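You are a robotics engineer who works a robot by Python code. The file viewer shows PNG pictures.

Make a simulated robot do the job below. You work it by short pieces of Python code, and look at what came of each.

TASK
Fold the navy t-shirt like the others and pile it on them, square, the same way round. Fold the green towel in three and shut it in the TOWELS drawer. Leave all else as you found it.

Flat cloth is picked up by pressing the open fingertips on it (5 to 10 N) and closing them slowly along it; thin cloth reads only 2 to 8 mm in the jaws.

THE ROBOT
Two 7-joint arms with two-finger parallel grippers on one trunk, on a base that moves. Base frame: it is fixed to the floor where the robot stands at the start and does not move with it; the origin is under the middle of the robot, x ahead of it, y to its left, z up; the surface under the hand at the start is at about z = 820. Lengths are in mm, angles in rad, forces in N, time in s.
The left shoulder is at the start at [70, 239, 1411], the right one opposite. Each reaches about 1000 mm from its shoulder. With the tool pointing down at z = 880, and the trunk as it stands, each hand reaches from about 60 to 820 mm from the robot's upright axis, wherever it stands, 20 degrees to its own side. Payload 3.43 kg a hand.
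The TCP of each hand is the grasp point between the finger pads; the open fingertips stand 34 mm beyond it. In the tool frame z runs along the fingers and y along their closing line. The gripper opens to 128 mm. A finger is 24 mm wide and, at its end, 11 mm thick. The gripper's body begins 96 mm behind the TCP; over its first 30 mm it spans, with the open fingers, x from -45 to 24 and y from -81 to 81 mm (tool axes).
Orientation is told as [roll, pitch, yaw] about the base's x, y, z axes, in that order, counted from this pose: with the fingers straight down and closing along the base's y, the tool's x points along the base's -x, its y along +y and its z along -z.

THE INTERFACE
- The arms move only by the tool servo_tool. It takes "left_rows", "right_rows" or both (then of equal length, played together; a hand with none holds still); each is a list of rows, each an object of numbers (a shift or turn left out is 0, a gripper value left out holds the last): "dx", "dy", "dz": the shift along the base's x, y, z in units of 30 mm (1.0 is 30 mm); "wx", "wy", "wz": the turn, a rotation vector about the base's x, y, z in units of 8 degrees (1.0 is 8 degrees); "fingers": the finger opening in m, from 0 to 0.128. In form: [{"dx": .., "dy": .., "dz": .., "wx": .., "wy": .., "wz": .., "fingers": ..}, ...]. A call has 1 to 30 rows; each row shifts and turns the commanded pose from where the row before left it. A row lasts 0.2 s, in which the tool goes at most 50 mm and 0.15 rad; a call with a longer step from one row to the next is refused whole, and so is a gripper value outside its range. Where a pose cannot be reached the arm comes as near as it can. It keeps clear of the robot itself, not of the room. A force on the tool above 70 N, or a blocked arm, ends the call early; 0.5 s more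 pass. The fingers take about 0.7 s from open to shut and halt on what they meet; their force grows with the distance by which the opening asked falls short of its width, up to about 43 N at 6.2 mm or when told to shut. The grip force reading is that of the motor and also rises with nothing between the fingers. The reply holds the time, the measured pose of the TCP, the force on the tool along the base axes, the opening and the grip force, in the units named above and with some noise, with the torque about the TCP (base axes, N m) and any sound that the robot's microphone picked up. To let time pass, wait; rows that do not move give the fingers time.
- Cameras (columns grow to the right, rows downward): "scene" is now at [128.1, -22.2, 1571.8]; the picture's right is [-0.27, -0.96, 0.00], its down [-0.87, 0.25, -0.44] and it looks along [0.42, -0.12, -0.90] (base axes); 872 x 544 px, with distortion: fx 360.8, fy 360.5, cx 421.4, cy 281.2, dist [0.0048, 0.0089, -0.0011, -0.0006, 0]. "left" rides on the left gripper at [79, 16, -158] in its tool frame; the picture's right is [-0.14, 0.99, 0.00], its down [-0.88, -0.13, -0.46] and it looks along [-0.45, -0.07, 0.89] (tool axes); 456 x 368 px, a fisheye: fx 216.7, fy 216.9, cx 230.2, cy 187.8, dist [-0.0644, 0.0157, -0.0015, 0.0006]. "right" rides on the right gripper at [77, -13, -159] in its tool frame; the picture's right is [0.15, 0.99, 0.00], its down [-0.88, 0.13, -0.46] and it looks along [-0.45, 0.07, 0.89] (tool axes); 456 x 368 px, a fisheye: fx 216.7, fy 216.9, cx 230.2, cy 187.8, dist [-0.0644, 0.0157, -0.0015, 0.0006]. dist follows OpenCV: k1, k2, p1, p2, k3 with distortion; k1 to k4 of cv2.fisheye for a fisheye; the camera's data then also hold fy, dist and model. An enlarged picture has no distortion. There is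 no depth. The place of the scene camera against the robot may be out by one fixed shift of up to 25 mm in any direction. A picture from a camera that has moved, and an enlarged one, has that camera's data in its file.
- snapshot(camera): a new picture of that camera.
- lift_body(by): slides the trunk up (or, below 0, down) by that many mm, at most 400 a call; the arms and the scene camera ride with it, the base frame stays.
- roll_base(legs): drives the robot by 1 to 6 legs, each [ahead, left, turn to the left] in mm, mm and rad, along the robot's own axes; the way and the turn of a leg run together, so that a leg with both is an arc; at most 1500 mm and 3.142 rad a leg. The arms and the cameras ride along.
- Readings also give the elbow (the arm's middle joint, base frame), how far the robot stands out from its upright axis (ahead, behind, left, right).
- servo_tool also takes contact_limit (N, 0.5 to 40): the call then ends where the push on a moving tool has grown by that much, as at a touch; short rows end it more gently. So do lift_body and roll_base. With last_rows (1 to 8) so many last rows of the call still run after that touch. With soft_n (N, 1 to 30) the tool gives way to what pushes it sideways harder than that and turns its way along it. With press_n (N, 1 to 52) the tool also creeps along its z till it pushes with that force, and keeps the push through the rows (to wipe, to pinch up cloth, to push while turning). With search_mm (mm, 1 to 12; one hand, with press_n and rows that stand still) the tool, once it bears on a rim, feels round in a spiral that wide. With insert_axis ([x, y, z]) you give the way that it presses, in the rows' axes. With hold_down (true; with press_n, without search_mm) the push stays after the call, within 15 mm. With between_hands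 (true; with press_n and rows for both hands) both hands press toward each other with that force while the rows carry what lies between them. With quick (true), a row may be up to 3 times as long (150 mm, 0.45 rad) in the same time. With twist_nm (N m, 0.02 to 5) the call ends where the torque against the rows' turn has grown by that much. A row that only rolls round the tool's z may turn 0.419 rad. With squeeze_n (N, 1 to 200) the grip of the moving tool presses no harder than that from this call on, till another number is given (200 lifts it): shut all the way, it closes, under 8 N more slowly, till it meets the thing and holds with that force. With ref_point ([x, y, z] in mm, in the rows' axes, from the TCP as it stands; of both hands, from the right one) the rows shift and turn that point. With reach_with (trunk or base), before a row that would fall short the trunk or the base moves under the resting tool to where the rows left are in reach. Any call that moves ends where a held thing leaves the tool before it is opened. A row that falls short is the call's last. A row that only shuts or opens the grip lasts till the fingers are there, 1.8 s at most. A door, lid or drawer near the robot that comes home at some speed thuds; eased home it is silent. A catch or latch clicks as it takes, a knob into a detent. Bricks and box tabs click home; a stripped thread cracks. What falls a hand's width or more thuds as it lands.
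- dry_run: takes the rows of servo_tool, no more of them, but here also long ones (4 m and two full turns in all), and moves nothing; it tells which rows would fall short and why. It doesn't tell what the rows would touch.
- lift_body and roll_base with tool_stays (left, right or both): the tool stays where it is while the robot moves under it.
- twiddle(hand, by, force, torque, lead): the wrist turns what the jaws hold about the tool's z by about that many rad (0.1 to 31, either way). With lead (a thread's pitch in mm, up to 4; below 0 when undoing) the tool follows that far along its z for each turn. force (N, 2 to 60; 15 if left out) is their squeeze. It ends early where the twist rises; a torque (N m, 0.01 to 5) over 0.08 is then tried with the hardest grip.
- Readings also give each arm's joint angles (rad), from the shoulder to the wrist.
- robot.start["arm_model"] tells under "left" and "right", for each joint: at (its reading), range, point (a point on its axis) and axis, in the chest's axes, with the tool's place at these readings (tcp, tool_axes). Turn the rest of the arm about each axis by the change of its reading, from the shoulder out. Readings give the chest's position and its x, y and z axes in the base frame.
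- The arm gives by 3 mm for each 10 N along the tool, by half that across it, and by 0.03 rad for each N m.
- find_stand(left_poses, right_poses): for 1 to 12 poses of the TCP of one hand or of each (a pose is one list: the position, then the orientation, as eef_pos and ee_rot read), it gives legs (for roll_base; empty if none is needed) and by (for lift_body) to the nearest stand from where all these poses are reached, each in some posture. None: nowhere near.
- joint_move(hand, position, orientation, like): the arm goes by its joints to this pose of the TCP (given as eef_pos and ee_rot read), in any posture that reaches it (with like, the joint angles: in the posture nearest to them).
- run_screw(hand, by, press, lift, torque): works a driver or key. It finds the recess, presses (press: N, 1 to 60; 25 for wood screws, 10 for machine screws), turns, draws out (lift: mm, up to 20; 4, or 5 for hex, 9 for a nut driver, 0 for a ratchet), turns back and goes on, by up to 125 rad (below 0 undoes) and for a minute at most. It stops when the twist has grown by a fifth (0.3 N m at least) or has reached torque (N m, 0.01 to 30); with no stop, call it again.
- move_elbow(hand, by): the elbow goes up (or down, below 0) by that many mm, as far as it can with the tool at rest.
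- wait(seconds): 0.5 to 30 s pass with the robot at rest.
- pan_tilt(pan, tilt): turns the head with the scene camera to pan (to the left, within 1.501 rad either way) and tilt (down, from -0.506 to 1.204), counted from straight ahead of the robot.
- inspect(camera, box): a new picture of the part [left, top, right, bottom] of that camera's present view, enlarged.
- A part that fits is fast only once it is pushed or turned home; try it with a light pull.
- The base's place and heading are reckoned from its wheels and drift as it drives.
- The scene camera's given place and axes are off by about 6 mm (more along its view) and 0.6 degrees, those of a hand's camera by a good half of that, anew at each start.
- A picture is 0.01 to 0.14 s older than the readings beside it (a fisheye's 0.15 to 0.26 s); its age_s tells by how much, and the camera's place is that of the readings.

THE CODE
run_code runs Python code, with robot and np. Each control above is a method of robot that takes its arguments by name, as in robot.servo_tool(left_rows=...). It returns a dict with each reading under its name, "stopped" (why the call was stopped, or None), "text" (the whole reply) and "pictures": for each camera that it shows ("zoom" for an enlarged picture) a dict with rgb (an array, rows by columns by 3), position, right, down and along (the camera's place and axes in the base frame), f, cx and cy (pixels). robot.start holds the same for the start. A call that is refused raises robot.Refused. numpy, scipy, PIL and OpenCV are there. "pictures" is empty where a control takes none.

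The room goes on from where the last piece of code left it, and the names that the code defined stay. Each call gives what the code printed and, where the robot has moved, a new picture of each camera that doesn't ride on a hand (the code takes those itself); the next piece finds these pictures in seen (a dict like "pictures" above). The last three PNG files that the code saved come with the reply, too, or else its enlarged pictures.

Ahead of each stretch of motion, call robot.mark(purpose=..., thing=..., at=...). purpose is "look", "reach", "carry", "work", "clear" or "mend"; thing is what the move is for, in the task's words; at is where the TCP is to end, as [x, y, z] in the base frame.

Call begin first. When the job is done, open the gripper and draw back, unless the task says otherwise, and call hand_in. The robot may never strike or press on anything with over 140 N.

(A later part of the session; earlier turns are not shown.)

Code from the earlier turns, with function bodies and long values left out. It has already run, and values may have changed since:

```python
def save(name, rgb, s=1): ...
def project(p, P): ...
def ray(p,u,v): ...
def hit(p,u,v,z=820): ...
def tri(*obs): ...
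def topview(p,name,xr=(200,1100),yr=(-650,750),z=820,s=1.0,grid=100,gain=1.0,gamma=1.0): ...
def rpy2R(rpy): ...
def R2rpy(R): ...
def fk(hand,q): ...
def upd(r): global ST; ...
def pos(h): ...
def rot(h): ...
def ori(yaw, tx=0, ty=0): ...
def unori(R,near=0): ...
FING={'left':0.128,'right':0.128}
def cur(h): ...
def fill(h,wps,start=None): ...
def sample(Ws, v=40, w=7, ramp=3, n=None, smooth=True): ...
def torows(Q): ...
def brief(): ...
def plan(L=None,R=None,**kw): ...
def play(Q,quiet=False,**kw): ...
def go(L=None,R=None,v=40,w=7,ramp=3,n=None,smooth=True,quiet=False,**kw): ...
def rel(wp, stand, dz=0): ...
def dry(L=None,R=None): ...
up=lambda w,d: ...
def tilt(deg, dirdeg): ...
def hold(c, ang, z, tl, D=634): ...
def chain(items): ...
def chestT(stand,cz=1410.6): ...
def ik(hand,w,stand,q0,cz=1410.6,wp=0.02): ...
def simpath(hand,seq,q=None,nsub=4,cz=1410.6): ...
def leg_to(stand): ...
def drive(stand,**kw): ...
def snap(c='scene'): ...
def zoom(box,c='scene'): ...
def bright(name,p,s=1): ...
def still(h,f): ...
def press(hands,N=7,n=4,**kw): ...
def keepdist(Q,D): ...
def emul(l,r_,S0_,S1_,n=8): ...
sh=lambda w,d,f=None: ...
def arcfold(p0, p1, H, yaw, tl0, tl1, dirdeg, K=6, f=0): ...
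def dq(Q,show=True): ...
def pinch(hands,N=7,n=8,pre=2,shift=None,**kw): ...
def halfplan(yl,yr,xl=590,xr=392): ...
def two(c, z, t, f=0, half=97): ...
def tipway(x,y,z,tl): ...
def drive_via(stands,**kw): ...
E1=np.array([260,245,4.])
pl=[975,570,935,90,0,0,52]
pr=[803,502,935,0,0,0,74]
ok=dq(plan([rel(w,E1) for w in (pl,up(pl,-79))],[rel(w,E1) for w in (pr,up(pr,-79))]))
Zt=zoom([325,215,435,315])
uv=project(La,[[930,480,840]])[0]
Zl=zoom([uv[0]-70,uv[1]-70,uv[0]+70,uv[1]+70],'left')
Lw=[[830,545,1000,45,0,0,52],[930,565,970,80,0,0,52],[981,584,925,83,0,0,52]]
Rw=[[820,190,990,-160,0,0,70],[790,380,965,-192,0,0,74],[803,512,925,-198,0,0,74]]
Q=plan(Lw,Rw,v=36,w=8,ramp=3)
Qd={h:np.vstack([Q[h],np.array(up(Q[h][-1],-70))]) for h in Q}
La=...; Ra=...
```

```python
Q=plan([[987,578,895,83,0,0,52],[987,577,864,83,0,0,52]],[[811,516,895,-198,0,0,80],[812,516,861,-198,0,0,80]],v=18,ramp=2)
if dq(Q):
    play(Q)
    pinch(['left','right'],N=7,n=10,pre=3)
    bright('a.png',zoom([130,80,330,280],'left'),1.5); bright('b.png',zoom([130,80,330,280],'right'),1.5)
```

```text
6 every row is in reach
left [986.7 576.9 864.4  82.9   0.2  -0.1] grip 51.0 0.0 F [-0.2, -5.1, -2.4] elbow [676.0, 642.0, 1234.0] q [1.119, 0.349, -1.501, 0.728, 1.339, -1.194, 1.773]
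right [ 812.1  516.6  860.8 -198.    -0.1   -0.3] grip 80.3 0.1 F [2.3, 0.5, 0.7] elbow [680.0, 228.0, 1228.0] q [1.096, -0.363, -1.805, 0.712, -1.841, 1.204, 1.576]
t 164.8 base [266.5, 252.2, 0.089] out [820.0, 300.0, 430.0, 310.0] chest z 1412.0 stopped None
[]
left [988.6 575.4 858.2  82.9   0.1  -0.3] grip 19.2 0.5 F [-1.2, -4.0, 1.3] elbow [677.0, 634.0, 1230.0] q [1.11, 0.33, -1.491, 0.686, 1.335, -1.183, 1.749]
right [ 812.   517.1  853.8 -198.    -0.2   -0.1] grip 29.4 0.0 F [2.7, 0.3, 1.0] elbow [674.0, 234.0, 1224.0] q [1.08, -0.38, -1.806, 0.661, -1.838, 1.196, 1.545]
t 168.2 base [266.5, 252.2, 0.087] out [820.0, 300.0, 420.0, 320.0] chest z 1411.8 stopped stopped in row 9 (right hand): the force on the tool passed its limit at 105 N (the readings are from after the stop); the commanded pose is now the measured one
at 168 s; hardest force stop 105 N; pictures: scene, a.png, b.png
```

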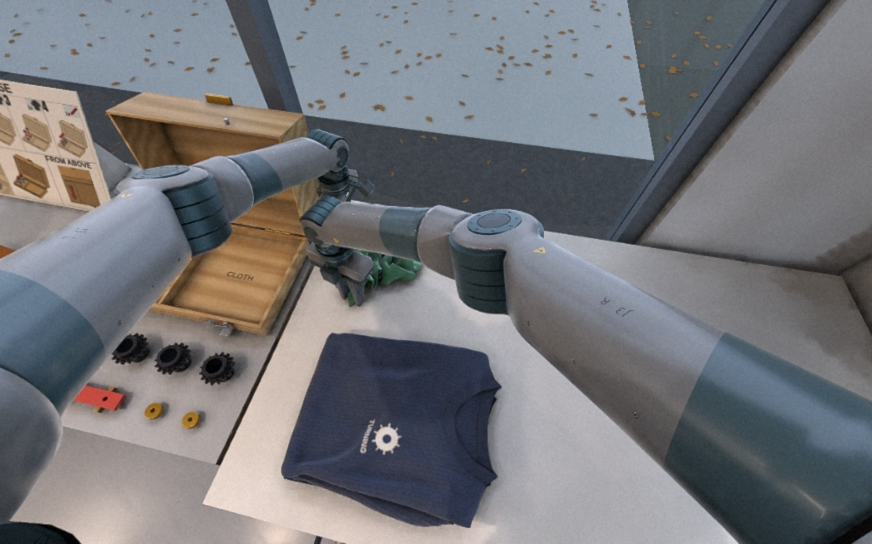

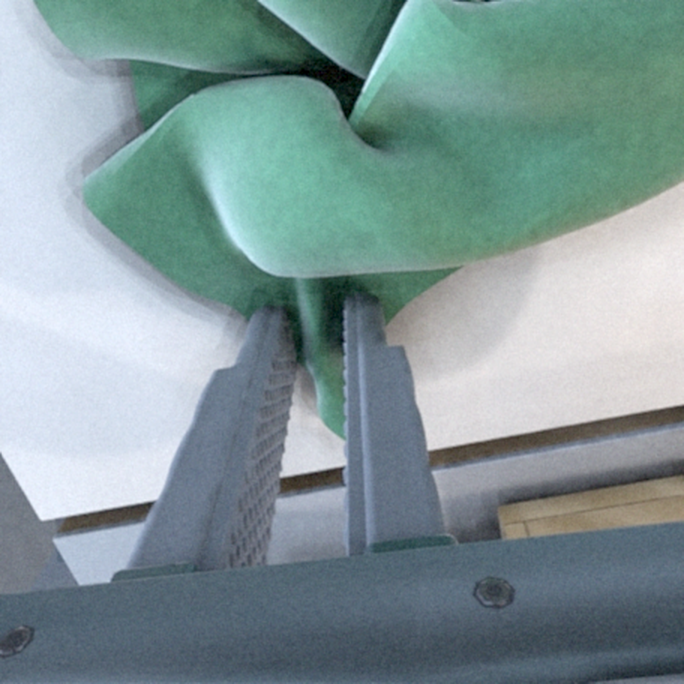

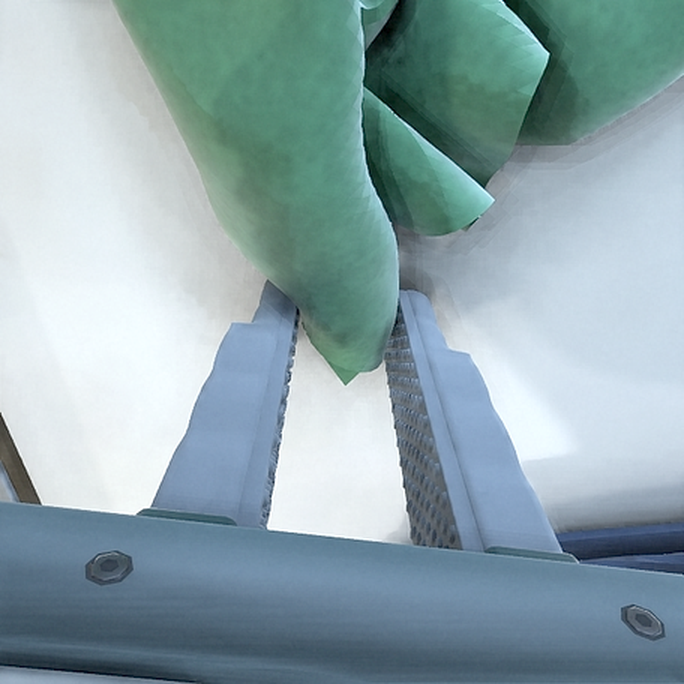

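```python
FING['left']=0.019;FING['right']=0.029
robot.mark(purpose='mend',thing='green towel',at=[812,517,856])
n=6
Lr=[dict(dz=0,fingers=0.019)]+[dict(dz=0,fingers=0.019*(1-(k+1)/n)) for k in range(n)]+[dict(fingers=0)]
Rr=[dict(dz=2.5/30,fingers=0.029)]+[dict(dz=0,fingers=0.029*(1-(k+1)/n)) for k in range(n)]+[dict(fingers=0)]
r=upd(robot.servo_tool(left_rows=Lr,right_rows=Rr)); FING['left']=FING['right']=0.; brief()
bright('a.png',zoom([130,80,330,280],'left'),1.5); bright('b.png',zoom([130,80,330,280],'right'),1.5)
```

```text
left [989.2 575.7 858.3  82.7   0.2  -0.4] grip 4.6 43.4 F [-0.6, -5.1, 0.1] elbow [677.0, 635.0, 1230.0] q [1.11, 0.332, -1.489, 0.689, 1.332, -1.182, 1.749]
right [ 812.6  517.5  856.5 -197.8   -0.    -0.1] grip 6.4 19.0 F [2.3, 0.7, -0.1] elbow [676.0, 232.0, 1225.0] q [1.086, -0.375, -1.805, 0.677, -1.838, 1.197, 1.55]
t 176.0 base [266.5, 252.2, 0.089] out [820.0, 300.0, 420.0, 320.0] chest z 1412.0 stopped None
at 176 s; pictures: scene, a.png, b.png
```

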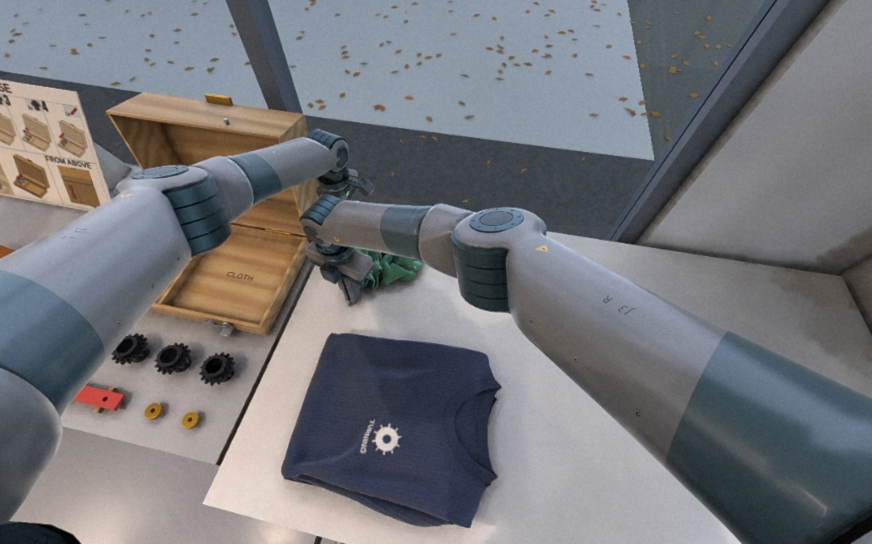

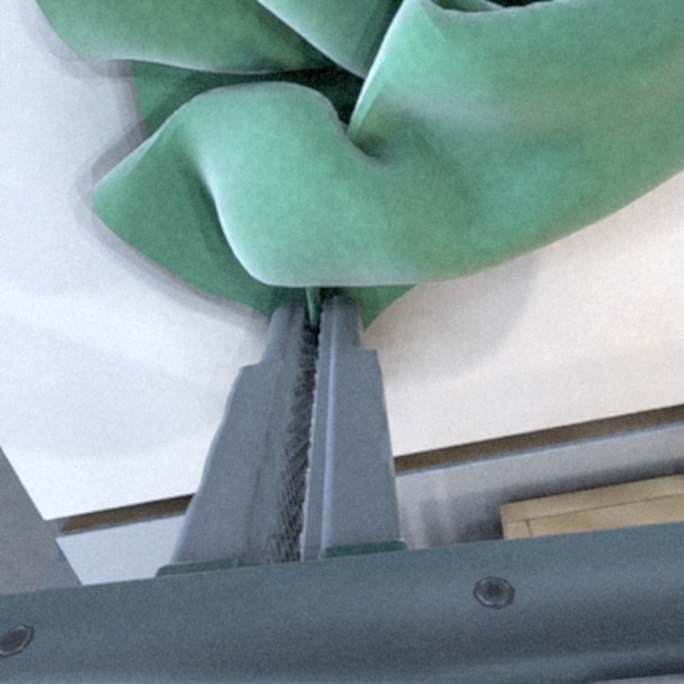

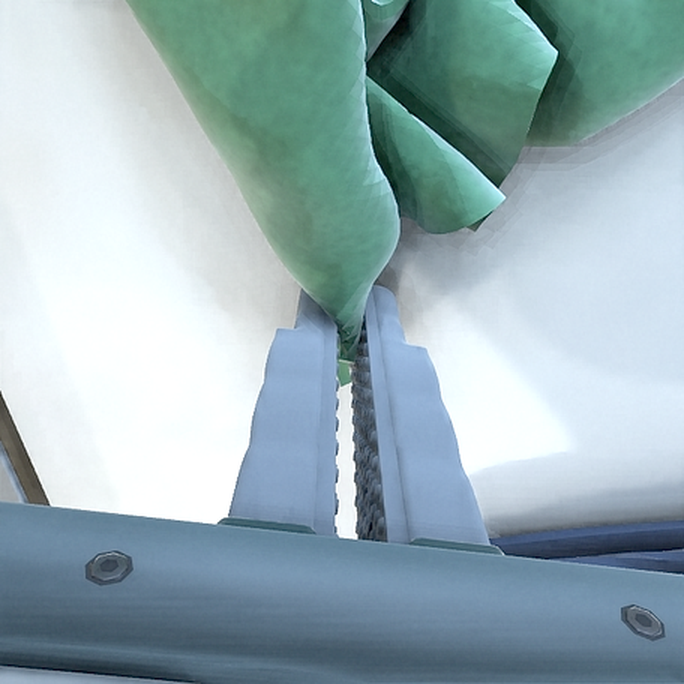

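```python
robot.mark(purpose='work',thing='green towel',at=[900,480,1200])
Lw=[[984,570,930,83,0,0,0],[950,530,1070,86,0,0,0],[900,480,1200,88,0,0,0]]
Rw=[[812,480,930,-190,0,0,0],[840,345,1070,-140,0,0,0],[885,230,1200,-92,0,0,0]]
Q=plan(Lw,Rw,v=28,w=7,ramp=3); print(np.linalg.norm(Q['left'][:,:3]-Q['right'][:,:3],axis=1))
if dq(Q):
    play(Q)
    La=snap('left');Ra=snap('right');bright('a.png',La,2);bright('b.png',Ra,2);bright('c.png',zoom([260,20,620,340]),1.2)
```

```text
[186.  186.6 187.9 189.7 192.4 195.6 198.1 200.2 202.2 204.3 206.9 210.
 213.6 217.7 222.  226.4 231.1 236.  241.4 245.8 248.9 250.4]
21 every row is in reach
left [ 899.1  475.8 1200.6   88.1   -0.8    0. ] grip 4.6 42.8 F [-0.6, -16.6, -1.9] elbow [673.0, 730.0, 1389.0] q [1.491, 0.571, -1.37, 1.62, 1.513, -1.717, 2.492]
right [ 883.6  232.1 1200.3  -91.9    0.4    0.2] grip 6.2 19.4 F [1.5, 12.5, -1.6] elbow [768.0, -91.0, 1444.0] q [1.653, 0.415, -1.618, 1.674, -1.497, 1.543, -0.201]
t 180.8 base [266.5, 252.2, 0.087] out [720.0, 300.0, 520.0, 450.0] chest z 1411.9 stopped None
at 182 s; pictures: scene, a.png, b.png, c.png
```

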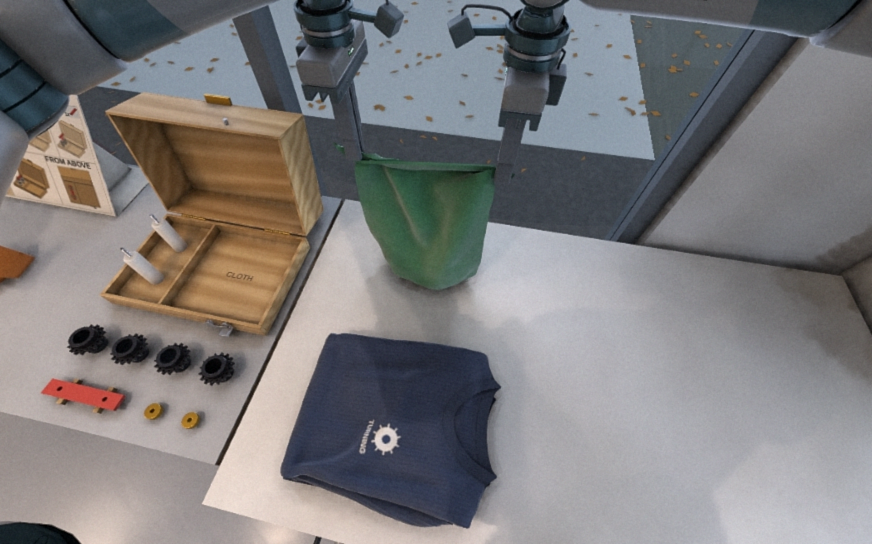

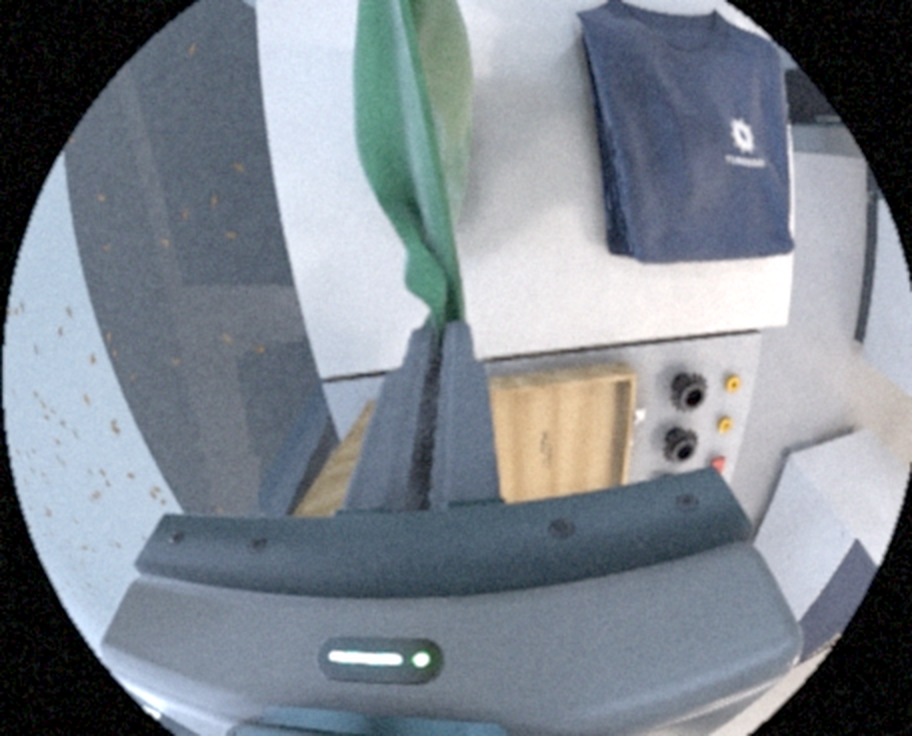

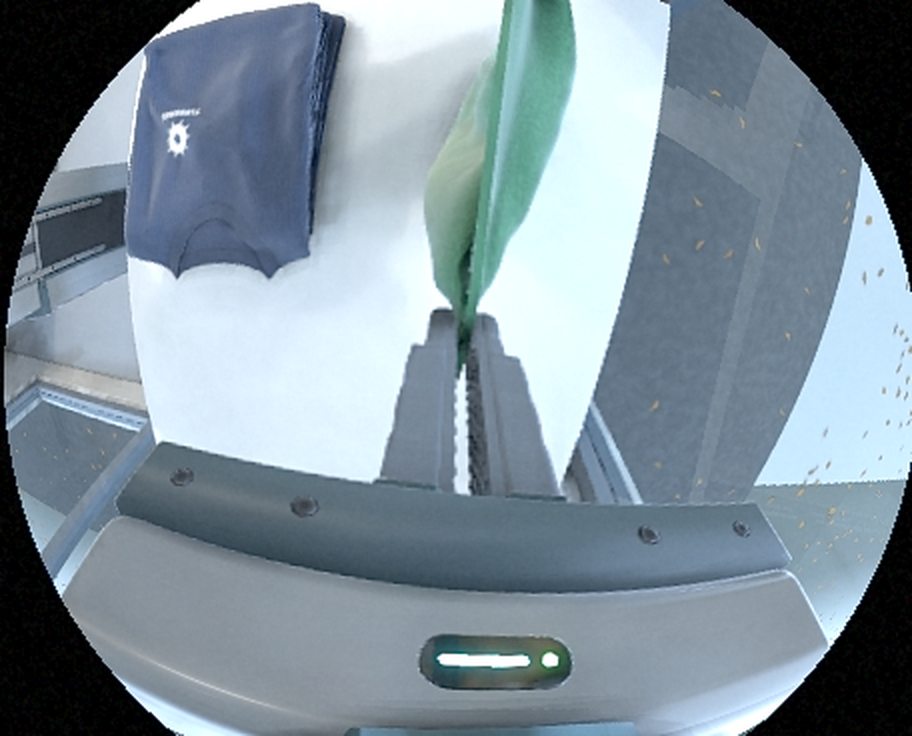

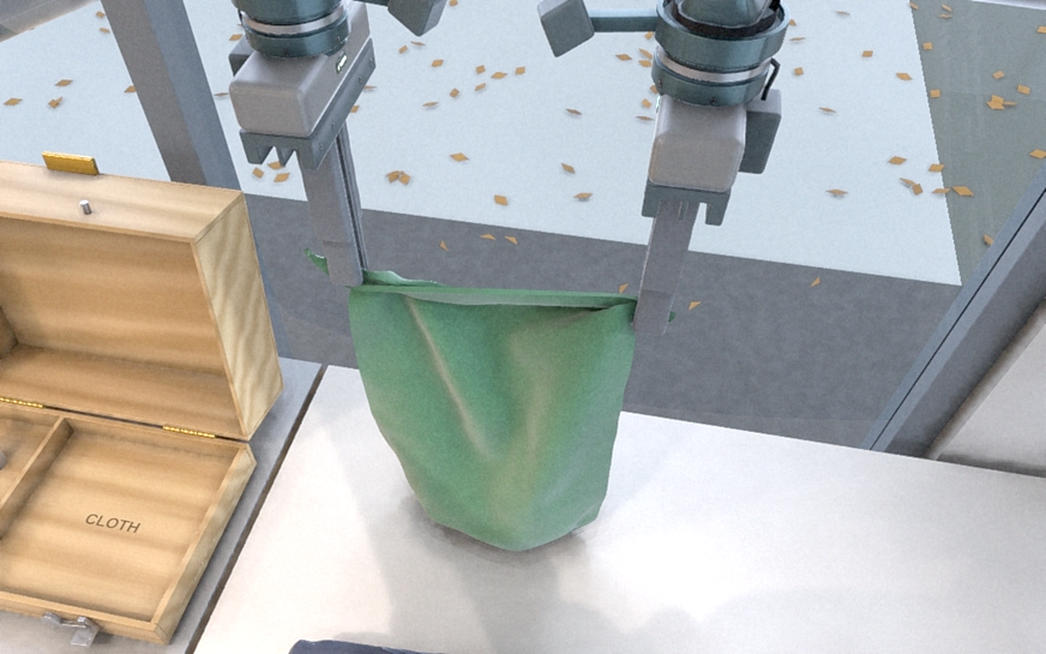

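```python
def pair(c,ang,z,tl,D,f=0):
    u=np.array([np.cos(np.radians(ang)),np.sin(np.radians(ang))]); t=tilt(tl,ang-90)
    l=np.array(c)+u*D/2; r_=np.array(c)-u*D/2
    return [l[0],l[1],z,ang,t[0],t[1],f],[r_[0],r_[1],z,ang-180,t[0],t[1],f]
DT=237
Wp=[pair((905,335),88,1240,5,DT),pair((950,270),90,1340,22,DT),pair((990,205),92,1400,35,DT)]
Q=plan([w[0] for w in Wp],[w[1] for w in Wp],v=28,w=5,ramp=3)
if dq(Q):
    play(Q)
    upd(robot.pan_tilt(pan=-0.1,tilt=0.85))
    La=snap('left');Ra=snap('right');St=snap();bright('a.png',La,2);bright('b.png',Ra,2)
```

```text
13 every row is in reach
left [ 986.   323.4 1399.4   92.1    1.5  -34.5] grip 4.5 42.2 F [1.3, -12.4, -3.0] elbow [718.0, 616.0, 1499.0] q [1.758, 0.278, -1.339, 1.578, 1.175, -1.655, 2.766]
right [ 994.1   83.2 1399.6  -88.1    1.   -34.5] grip 6.2 19.0 F [1.4, 7.1, -0.7] elbow [697.0, -212.0, 1530.0] q [1.916, 0.721, -1.562, 1.785, -1.812, 1.48, -0.454]
t 185.0 base [266.5, 252.2, 0.089] out [760.0, 300.0, 400.0, 570.0] chest z 1412.9 stopped None
at 186 s; pictures: scene, a.png, b.png
```

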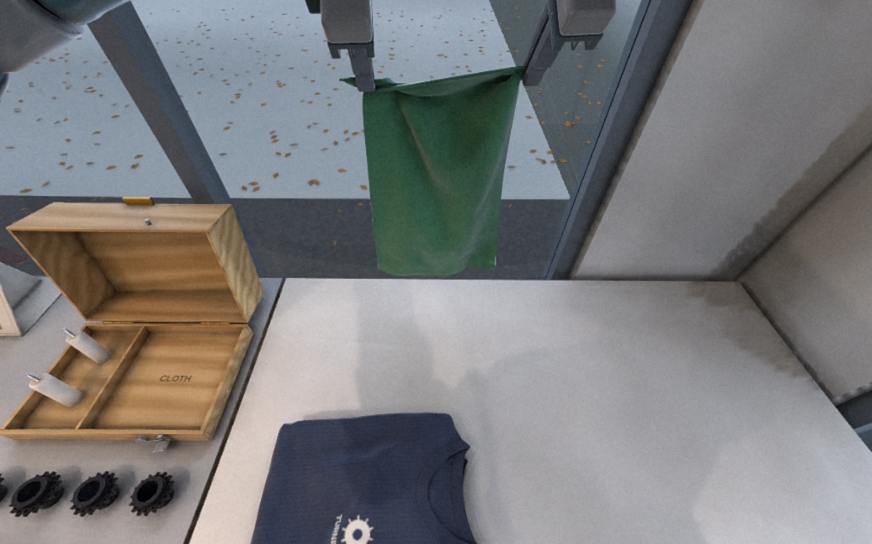

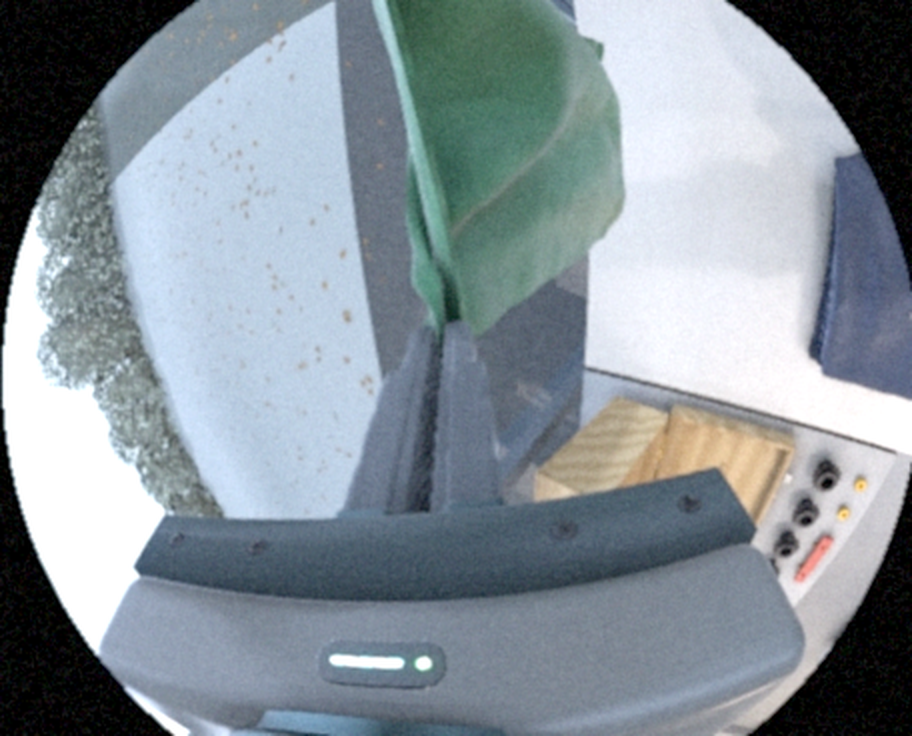

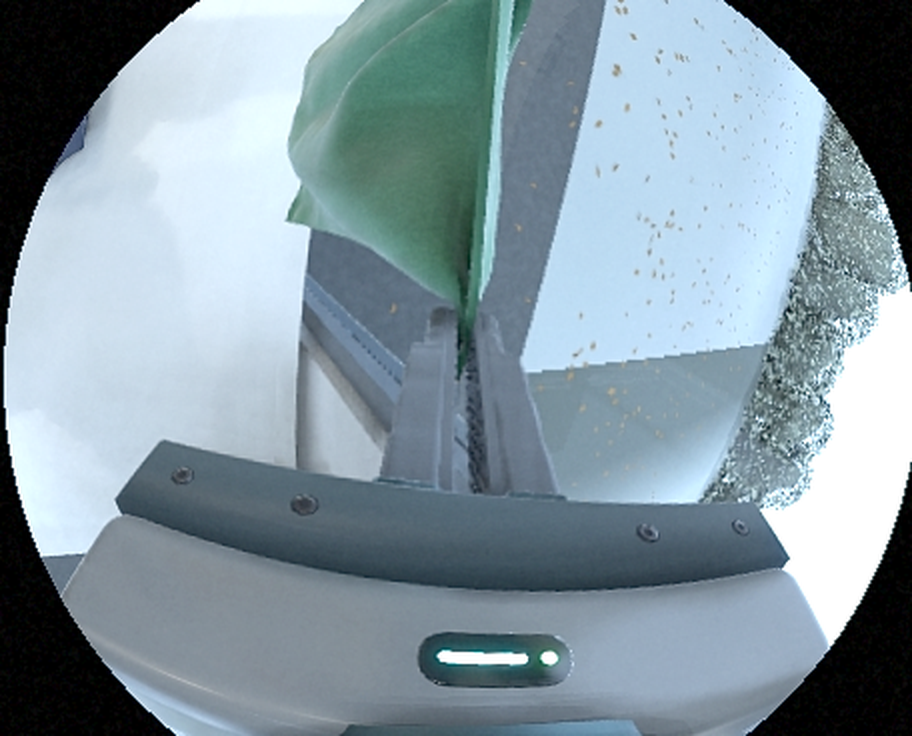

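```python
print(tri((St,495,269.5),(Ra,143.5,110.5),(La,301,22)))
F1=np.array([110,25,0.])
drive(F1)
upd(robot.pan_tilt(pan=-0.12,tilt=1.0))
St=snap();Ra=snap('right'); topview(St,'a.png',gain=1.1,gamma=0.9,xr=(250,1150),yr=(-700,600),grid=50); bright('b.png',zoom([300,0,600,330]),1.3)
```

```text
(array([1028.3,   68.7,  939.9]), [9.6, 8.0, 7.0])
leg [-166.50708331803753, -220.0857592642693, -0.089]
left [ 836.1   35.4 1399.1   87.2   -1.7  -34.5] grip 4.5 42.1 F [-0.2, -12.8, -3.5] elbow [594.0, 350.0, 1499.0] q [1.758, 0.278, -1.337, 1.578, 1.173, -1.655, 2.768]
right [ 822.5 -204.9 1399.5  -92.9   -2.2  -34.7] grip 6.2 19.2 F [1.2, 6.9, -0.9] elbow [499.0, -474.0, 1530.0] q [1.916, 0.723, -1.564, 1.789, -1.819, 1.478, -0.456]
t 191.4 base [108.2, 28.4, -0.004] out [760.0, 300.0, 400.0, 570.0] chest z 1412.8 stopped None
at 194 s; pictures: scene, a.png, b.png
```

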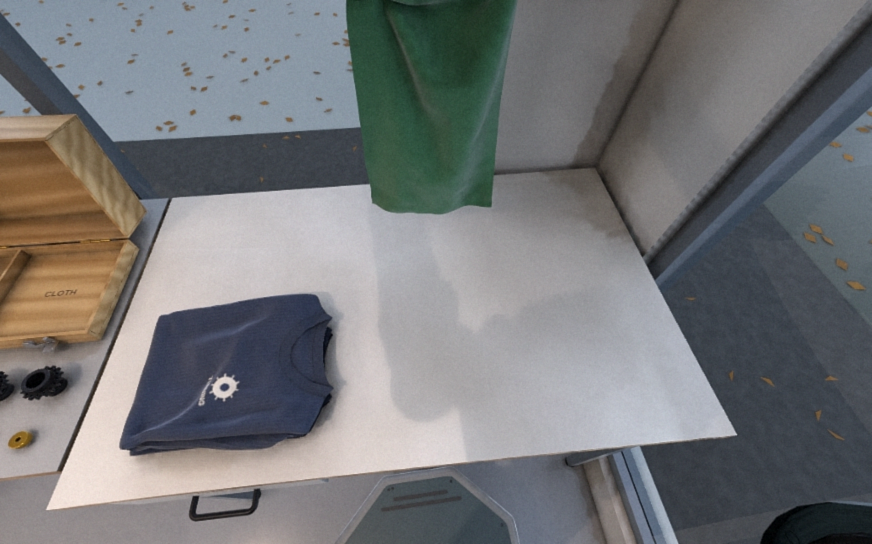

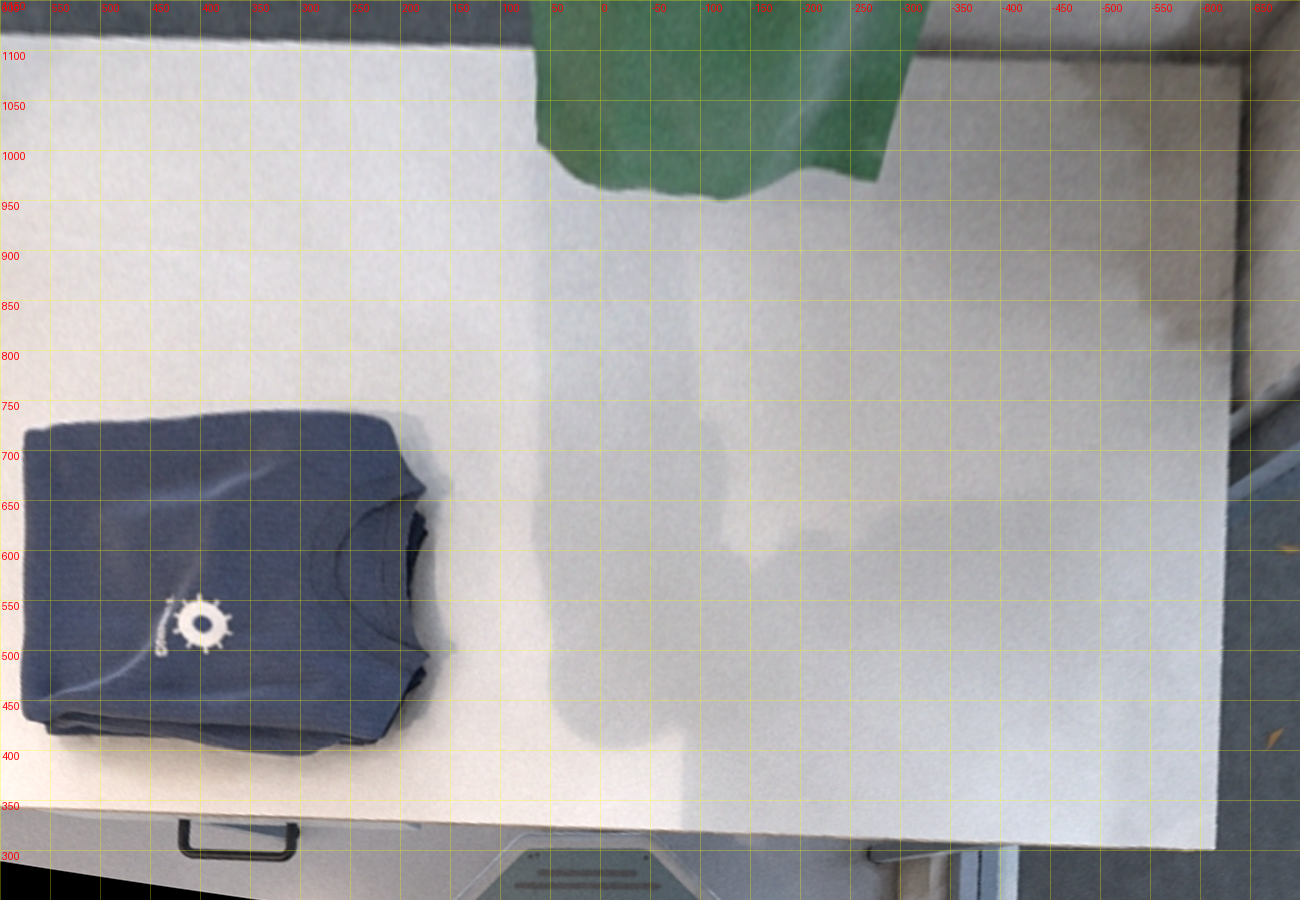

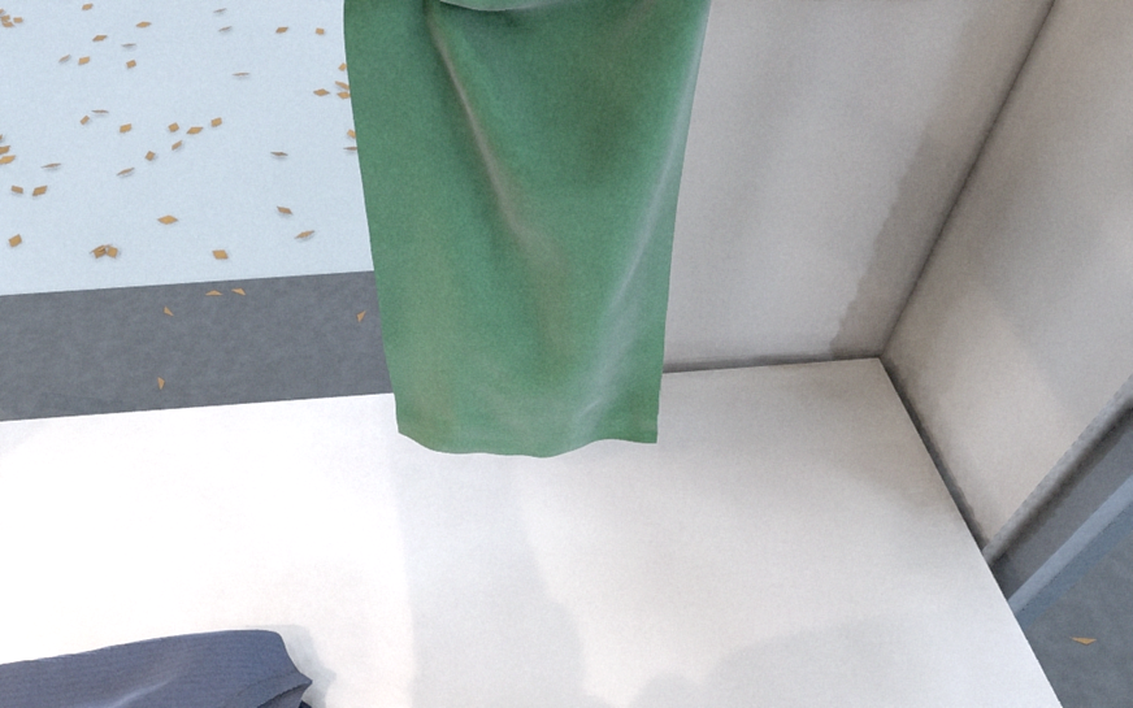

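```python
DT=230; an=87.8
def tippair(x,y,z,tl,D=DT,f=0,ang=None):
    ang=an if ang is None else ang
    d=ori(ang,*tilt(tl,ang-90))[:,2]*34
    return pair((x-d[0],y-d[1]),ang,z-d[2],tl,D,f)
Wp=[tippair(885,-90,1290,40),tippair(850,-89,1245,38),tippair(740,-85,1145,34),tippair(570,-78,990,27),tippair(405,-72,845,20)]
Q=plan([w[0] for w in Wp],[w[1] for w in Wp],v=30,w=5,ramp=3)
if dq(Q):
    robot.mark(purpose='work',thing='green towel',at=Wp[-1][0][:3])
    play(Q)
    La=snap('left');Ra=snap('right');St=snap();bright('a.png',La,2);bright('b.png',Ra,2)
    topview(St,'c.png',gain=1.1,gamma=0.9,xr=(300,950),yr=(-350,200),grid=50,s=1.6,z=823)
```

```text
28 right hand would fall short: row 24, 25, 26, 27 (row 24: joint 4, 5 at its end (1 is at the shoulder); short by 25.0 mm and 0.017 rad; another posture of the arm reaches the last pose; with reach_with the robot looks for a place from which the rows are in reach)
at 196 s; pictures: scene
```

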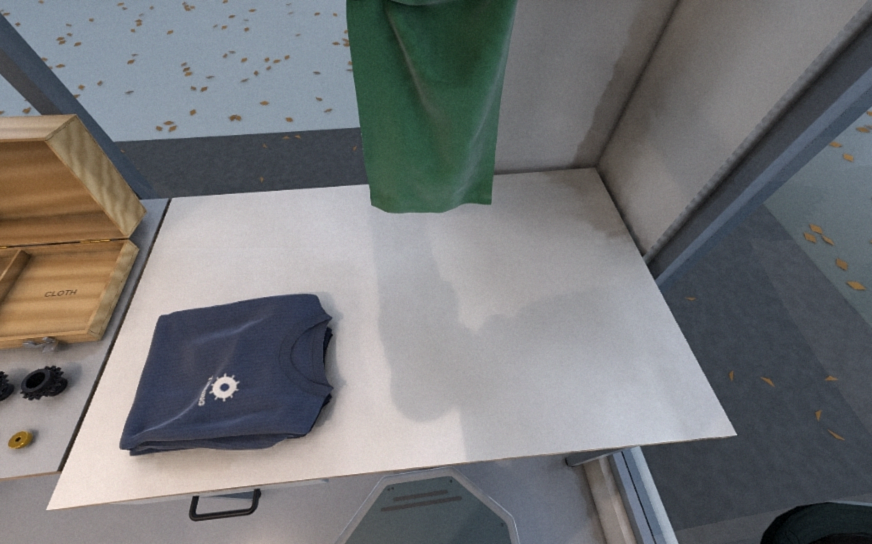

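```python
for xe,tle in ((410,5),(425,0),(440,0)):
    Wp=[tippair(890,-90,1290,40),tippair(858,-89,1245,36),tippair(750,-85,1145,25),tippair(585,-78,990,10),tippair(xe,-72,845,tle)]
    Q=plan([w[0] for w in Wp],[w[1] for w in Wp],v=30,w=5,ramp=3)
    ok=dq(Q)
    if ok: break
if ok:
    robot.mark(purpose='work',thing='green towel',at=Wp[-1][0][:3])
    play(Q)
    La=snap('left');Ra=snap('right');St=snap();bright('a.png',La,2);bright('b.png',Ra,2)
    topview(St,'c.png',gain=1.1,gamma=0.9,xr=(300,950),yr=(-350,200),grid=50,s=1.6,z=823)
```

```text
28 every row is in reach
left [411.8  47.4 877.1  87.7   0.1  -5.3] grip 4.5 41.5 F [0.1, -6.5, -2.6] elbow [353.0, 375.0, 1035.0] q [0.407, 0.335, -1.353, 2.166, 0.396, -1.883, 3.014]
right [ 403.1 -184.6  879.1  -92.5   -0.3   -5.1] grip 6.2 18.8 F [2.1, 1.0, 0.3] elbow [428.0, -501.0, 1216.0] q [0.951, 0.799, -2.016, 2.363, -2.625, 1.374, 0.271]
t 203.2 base [108.2, 28.4, -0.004] out [410.0, 300.0, 420.0, 610.0] chest z 1412.9 stopped None
at 203 s; pictures: scene, a.png, b.png, c.png
```

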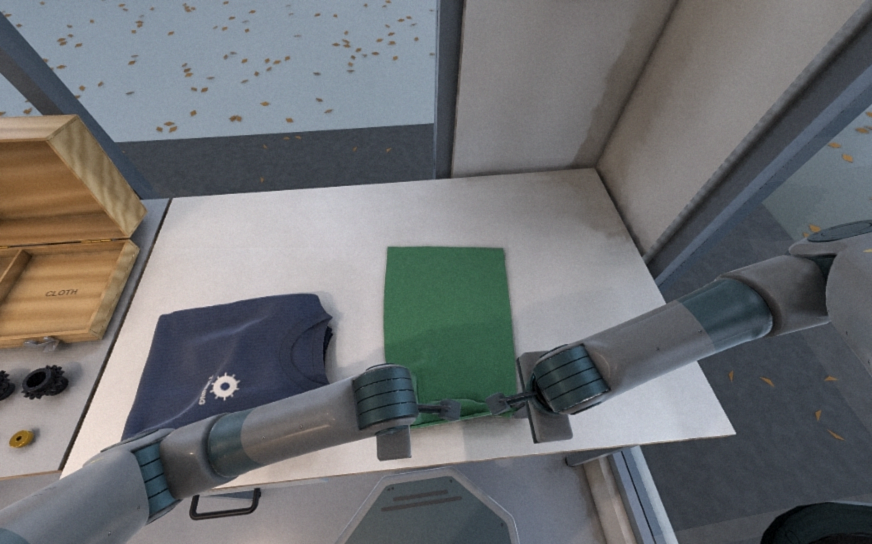

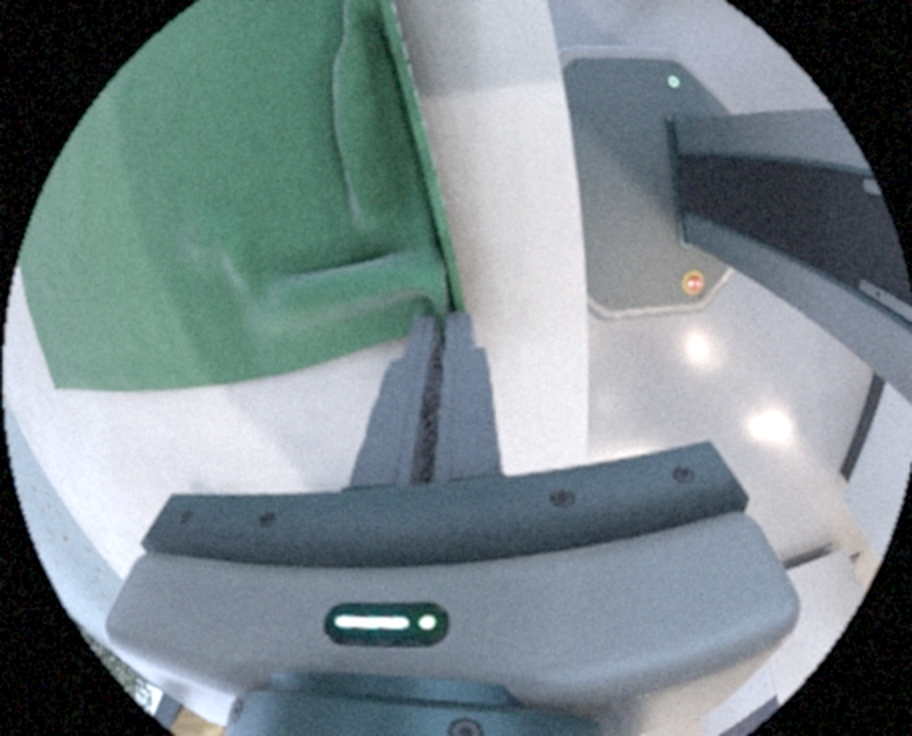

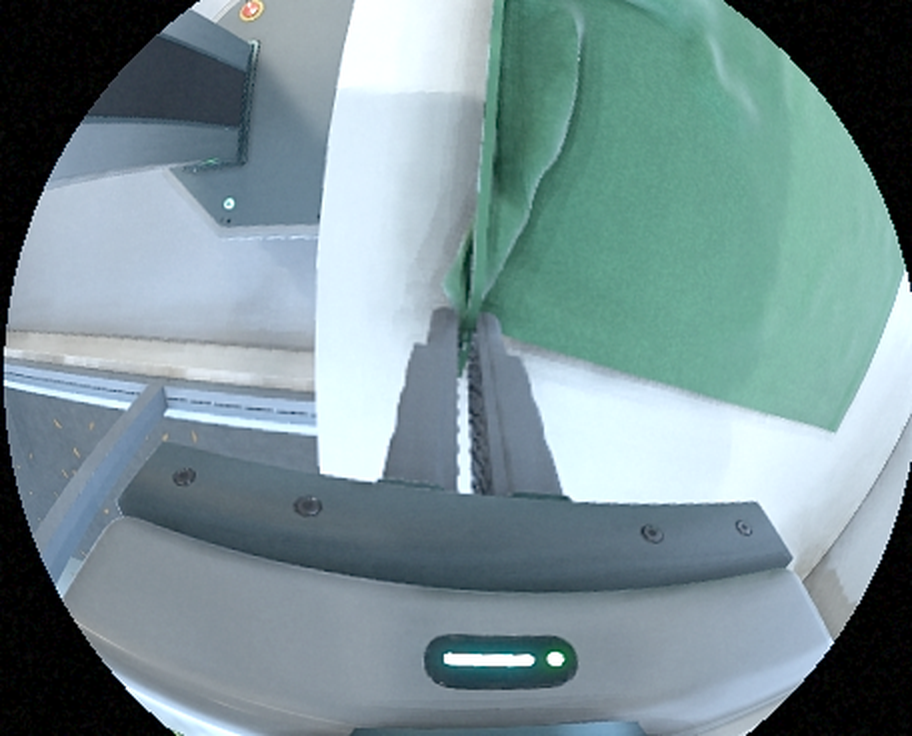

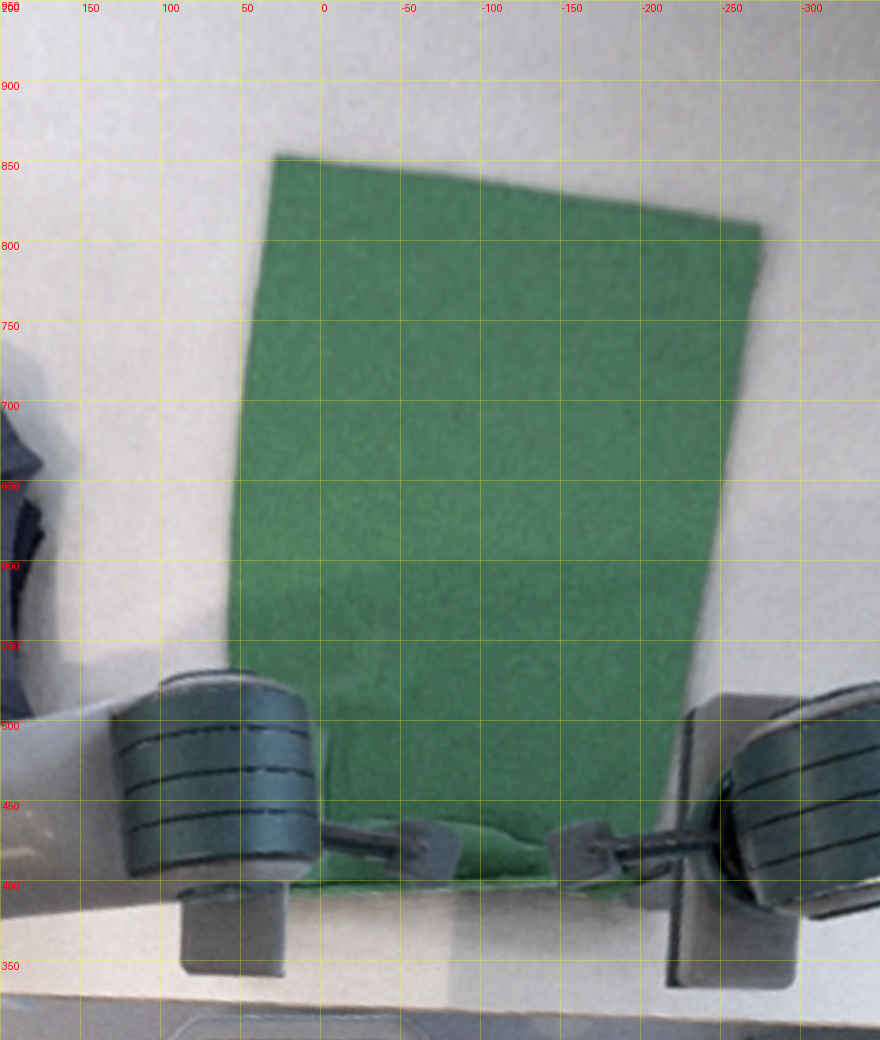

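```python
l=cur('left');r_=cur('right')
l1=[402,52,864,82,0,-3,0]; r1=[380,-180,864,-98,0,-3,0]
l2=sh(l1,[0,0,1],36); r2=sh(r1,[0,0,1],36)
l3=[400,55,930,80,0,0,50]; r3_=[385,-182,930,-98,0,0,50]
Q=plan([l1],[r1],v=10,ramp=1)
Q={'left':np.vstack([Q['left'],l2,l2]),'right':np.vstack([Q['right'],r2,r2])}
Q2=sample({'left':np.array([l2,l3]),'right':np.array([r2,r3_])},v=18,ramp=2)
Q={h:np.vstack([Q[h],Q2[h][1:]]) for h in Q}
if dq(Q):
    robot.mark(purpose='clear',thing='green towel',at=l3[:3])
    play(Q)
    La=snap('left');Ra=snap('right');bright('a.png',La,2);bright('b.png',Ra,2)
```

```text
12 every row is in reach
left [400.3  55.1 929.7  79.9   0.2   0.1] grip 50.6 0.1 F [-1.0, -5.1, -2.7] elbow [382.0, 371.0, 1048.0] q [0.48, 0.325, -1.312, 2.274, 0.607, -2.012, 2.974]
right [ 385.1 -182.1  929.4  -98.1   -0.2    0. ] grip 49.3 0.1 F [1.7, 0.9, -0.1] elbow [434.0, -508.0, 1234.0] q [1.005, 0.82, -1.953, 2.482, -2.445, 1.447, 0.365]
t 206.3 base [108.2, 28.4, -0.004] out [410.0, 300.0, 420.0, 610.0] chest z 1412.7 stopped None
at 206 s; pictures: scene, a.png, b.png
```

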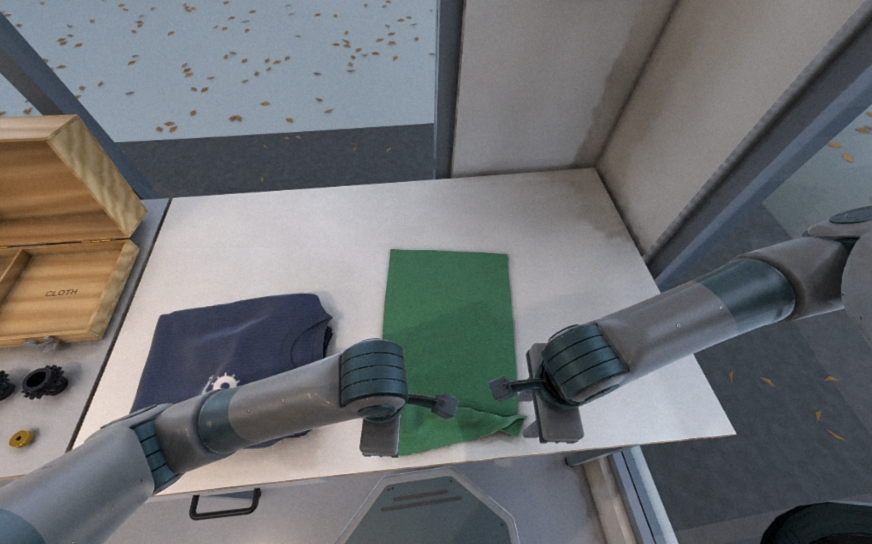

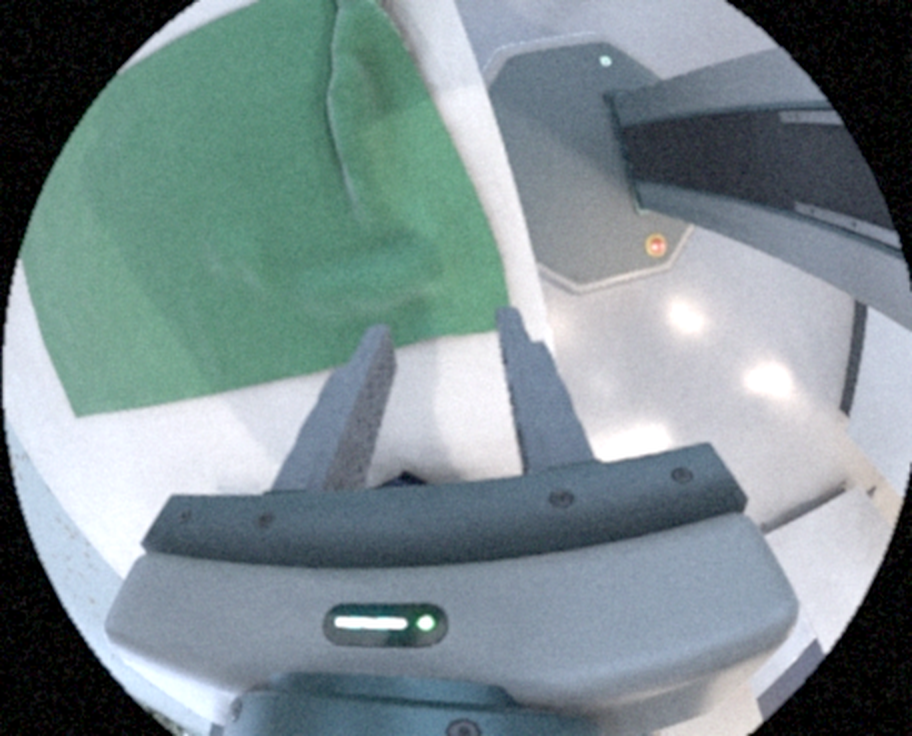

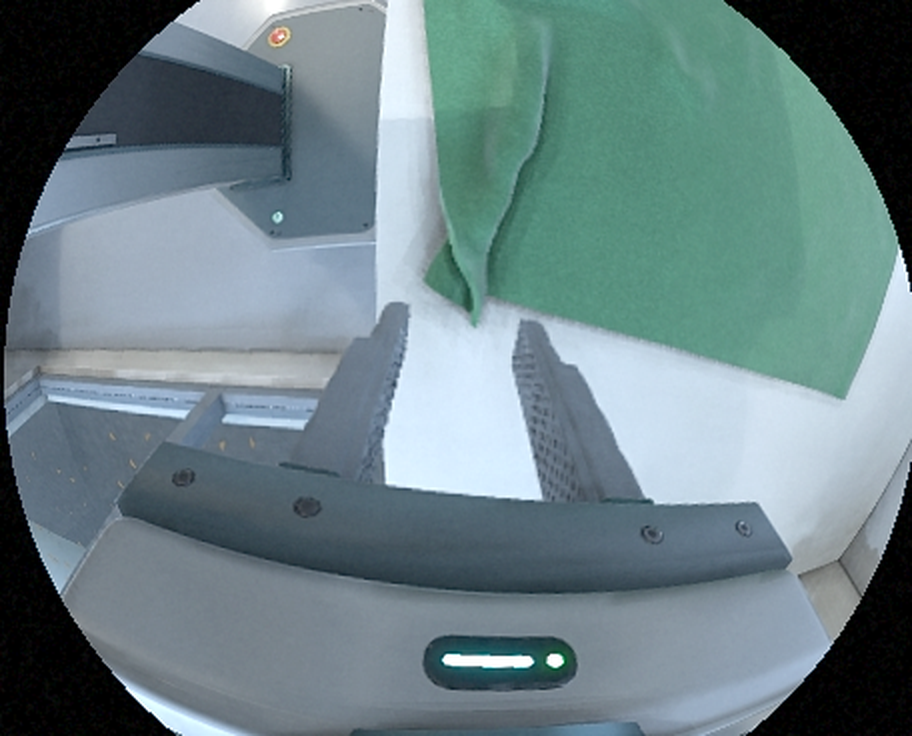

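```python
Zt=zoom([430,385,550,460]); bright('a.png',Zt,1.3)
Zr=zoom([190,70,290,175],'right'); bright('b.png',Zr,2)
St=snap(); topview(St,'c.png',gain=1.1,gamma=0.9,xr=(300,950),yr=(-350,200),grid=50,s=1.6,z=823)
```

```text
at 206 s; pictures: a.png, b.png, c.png
```

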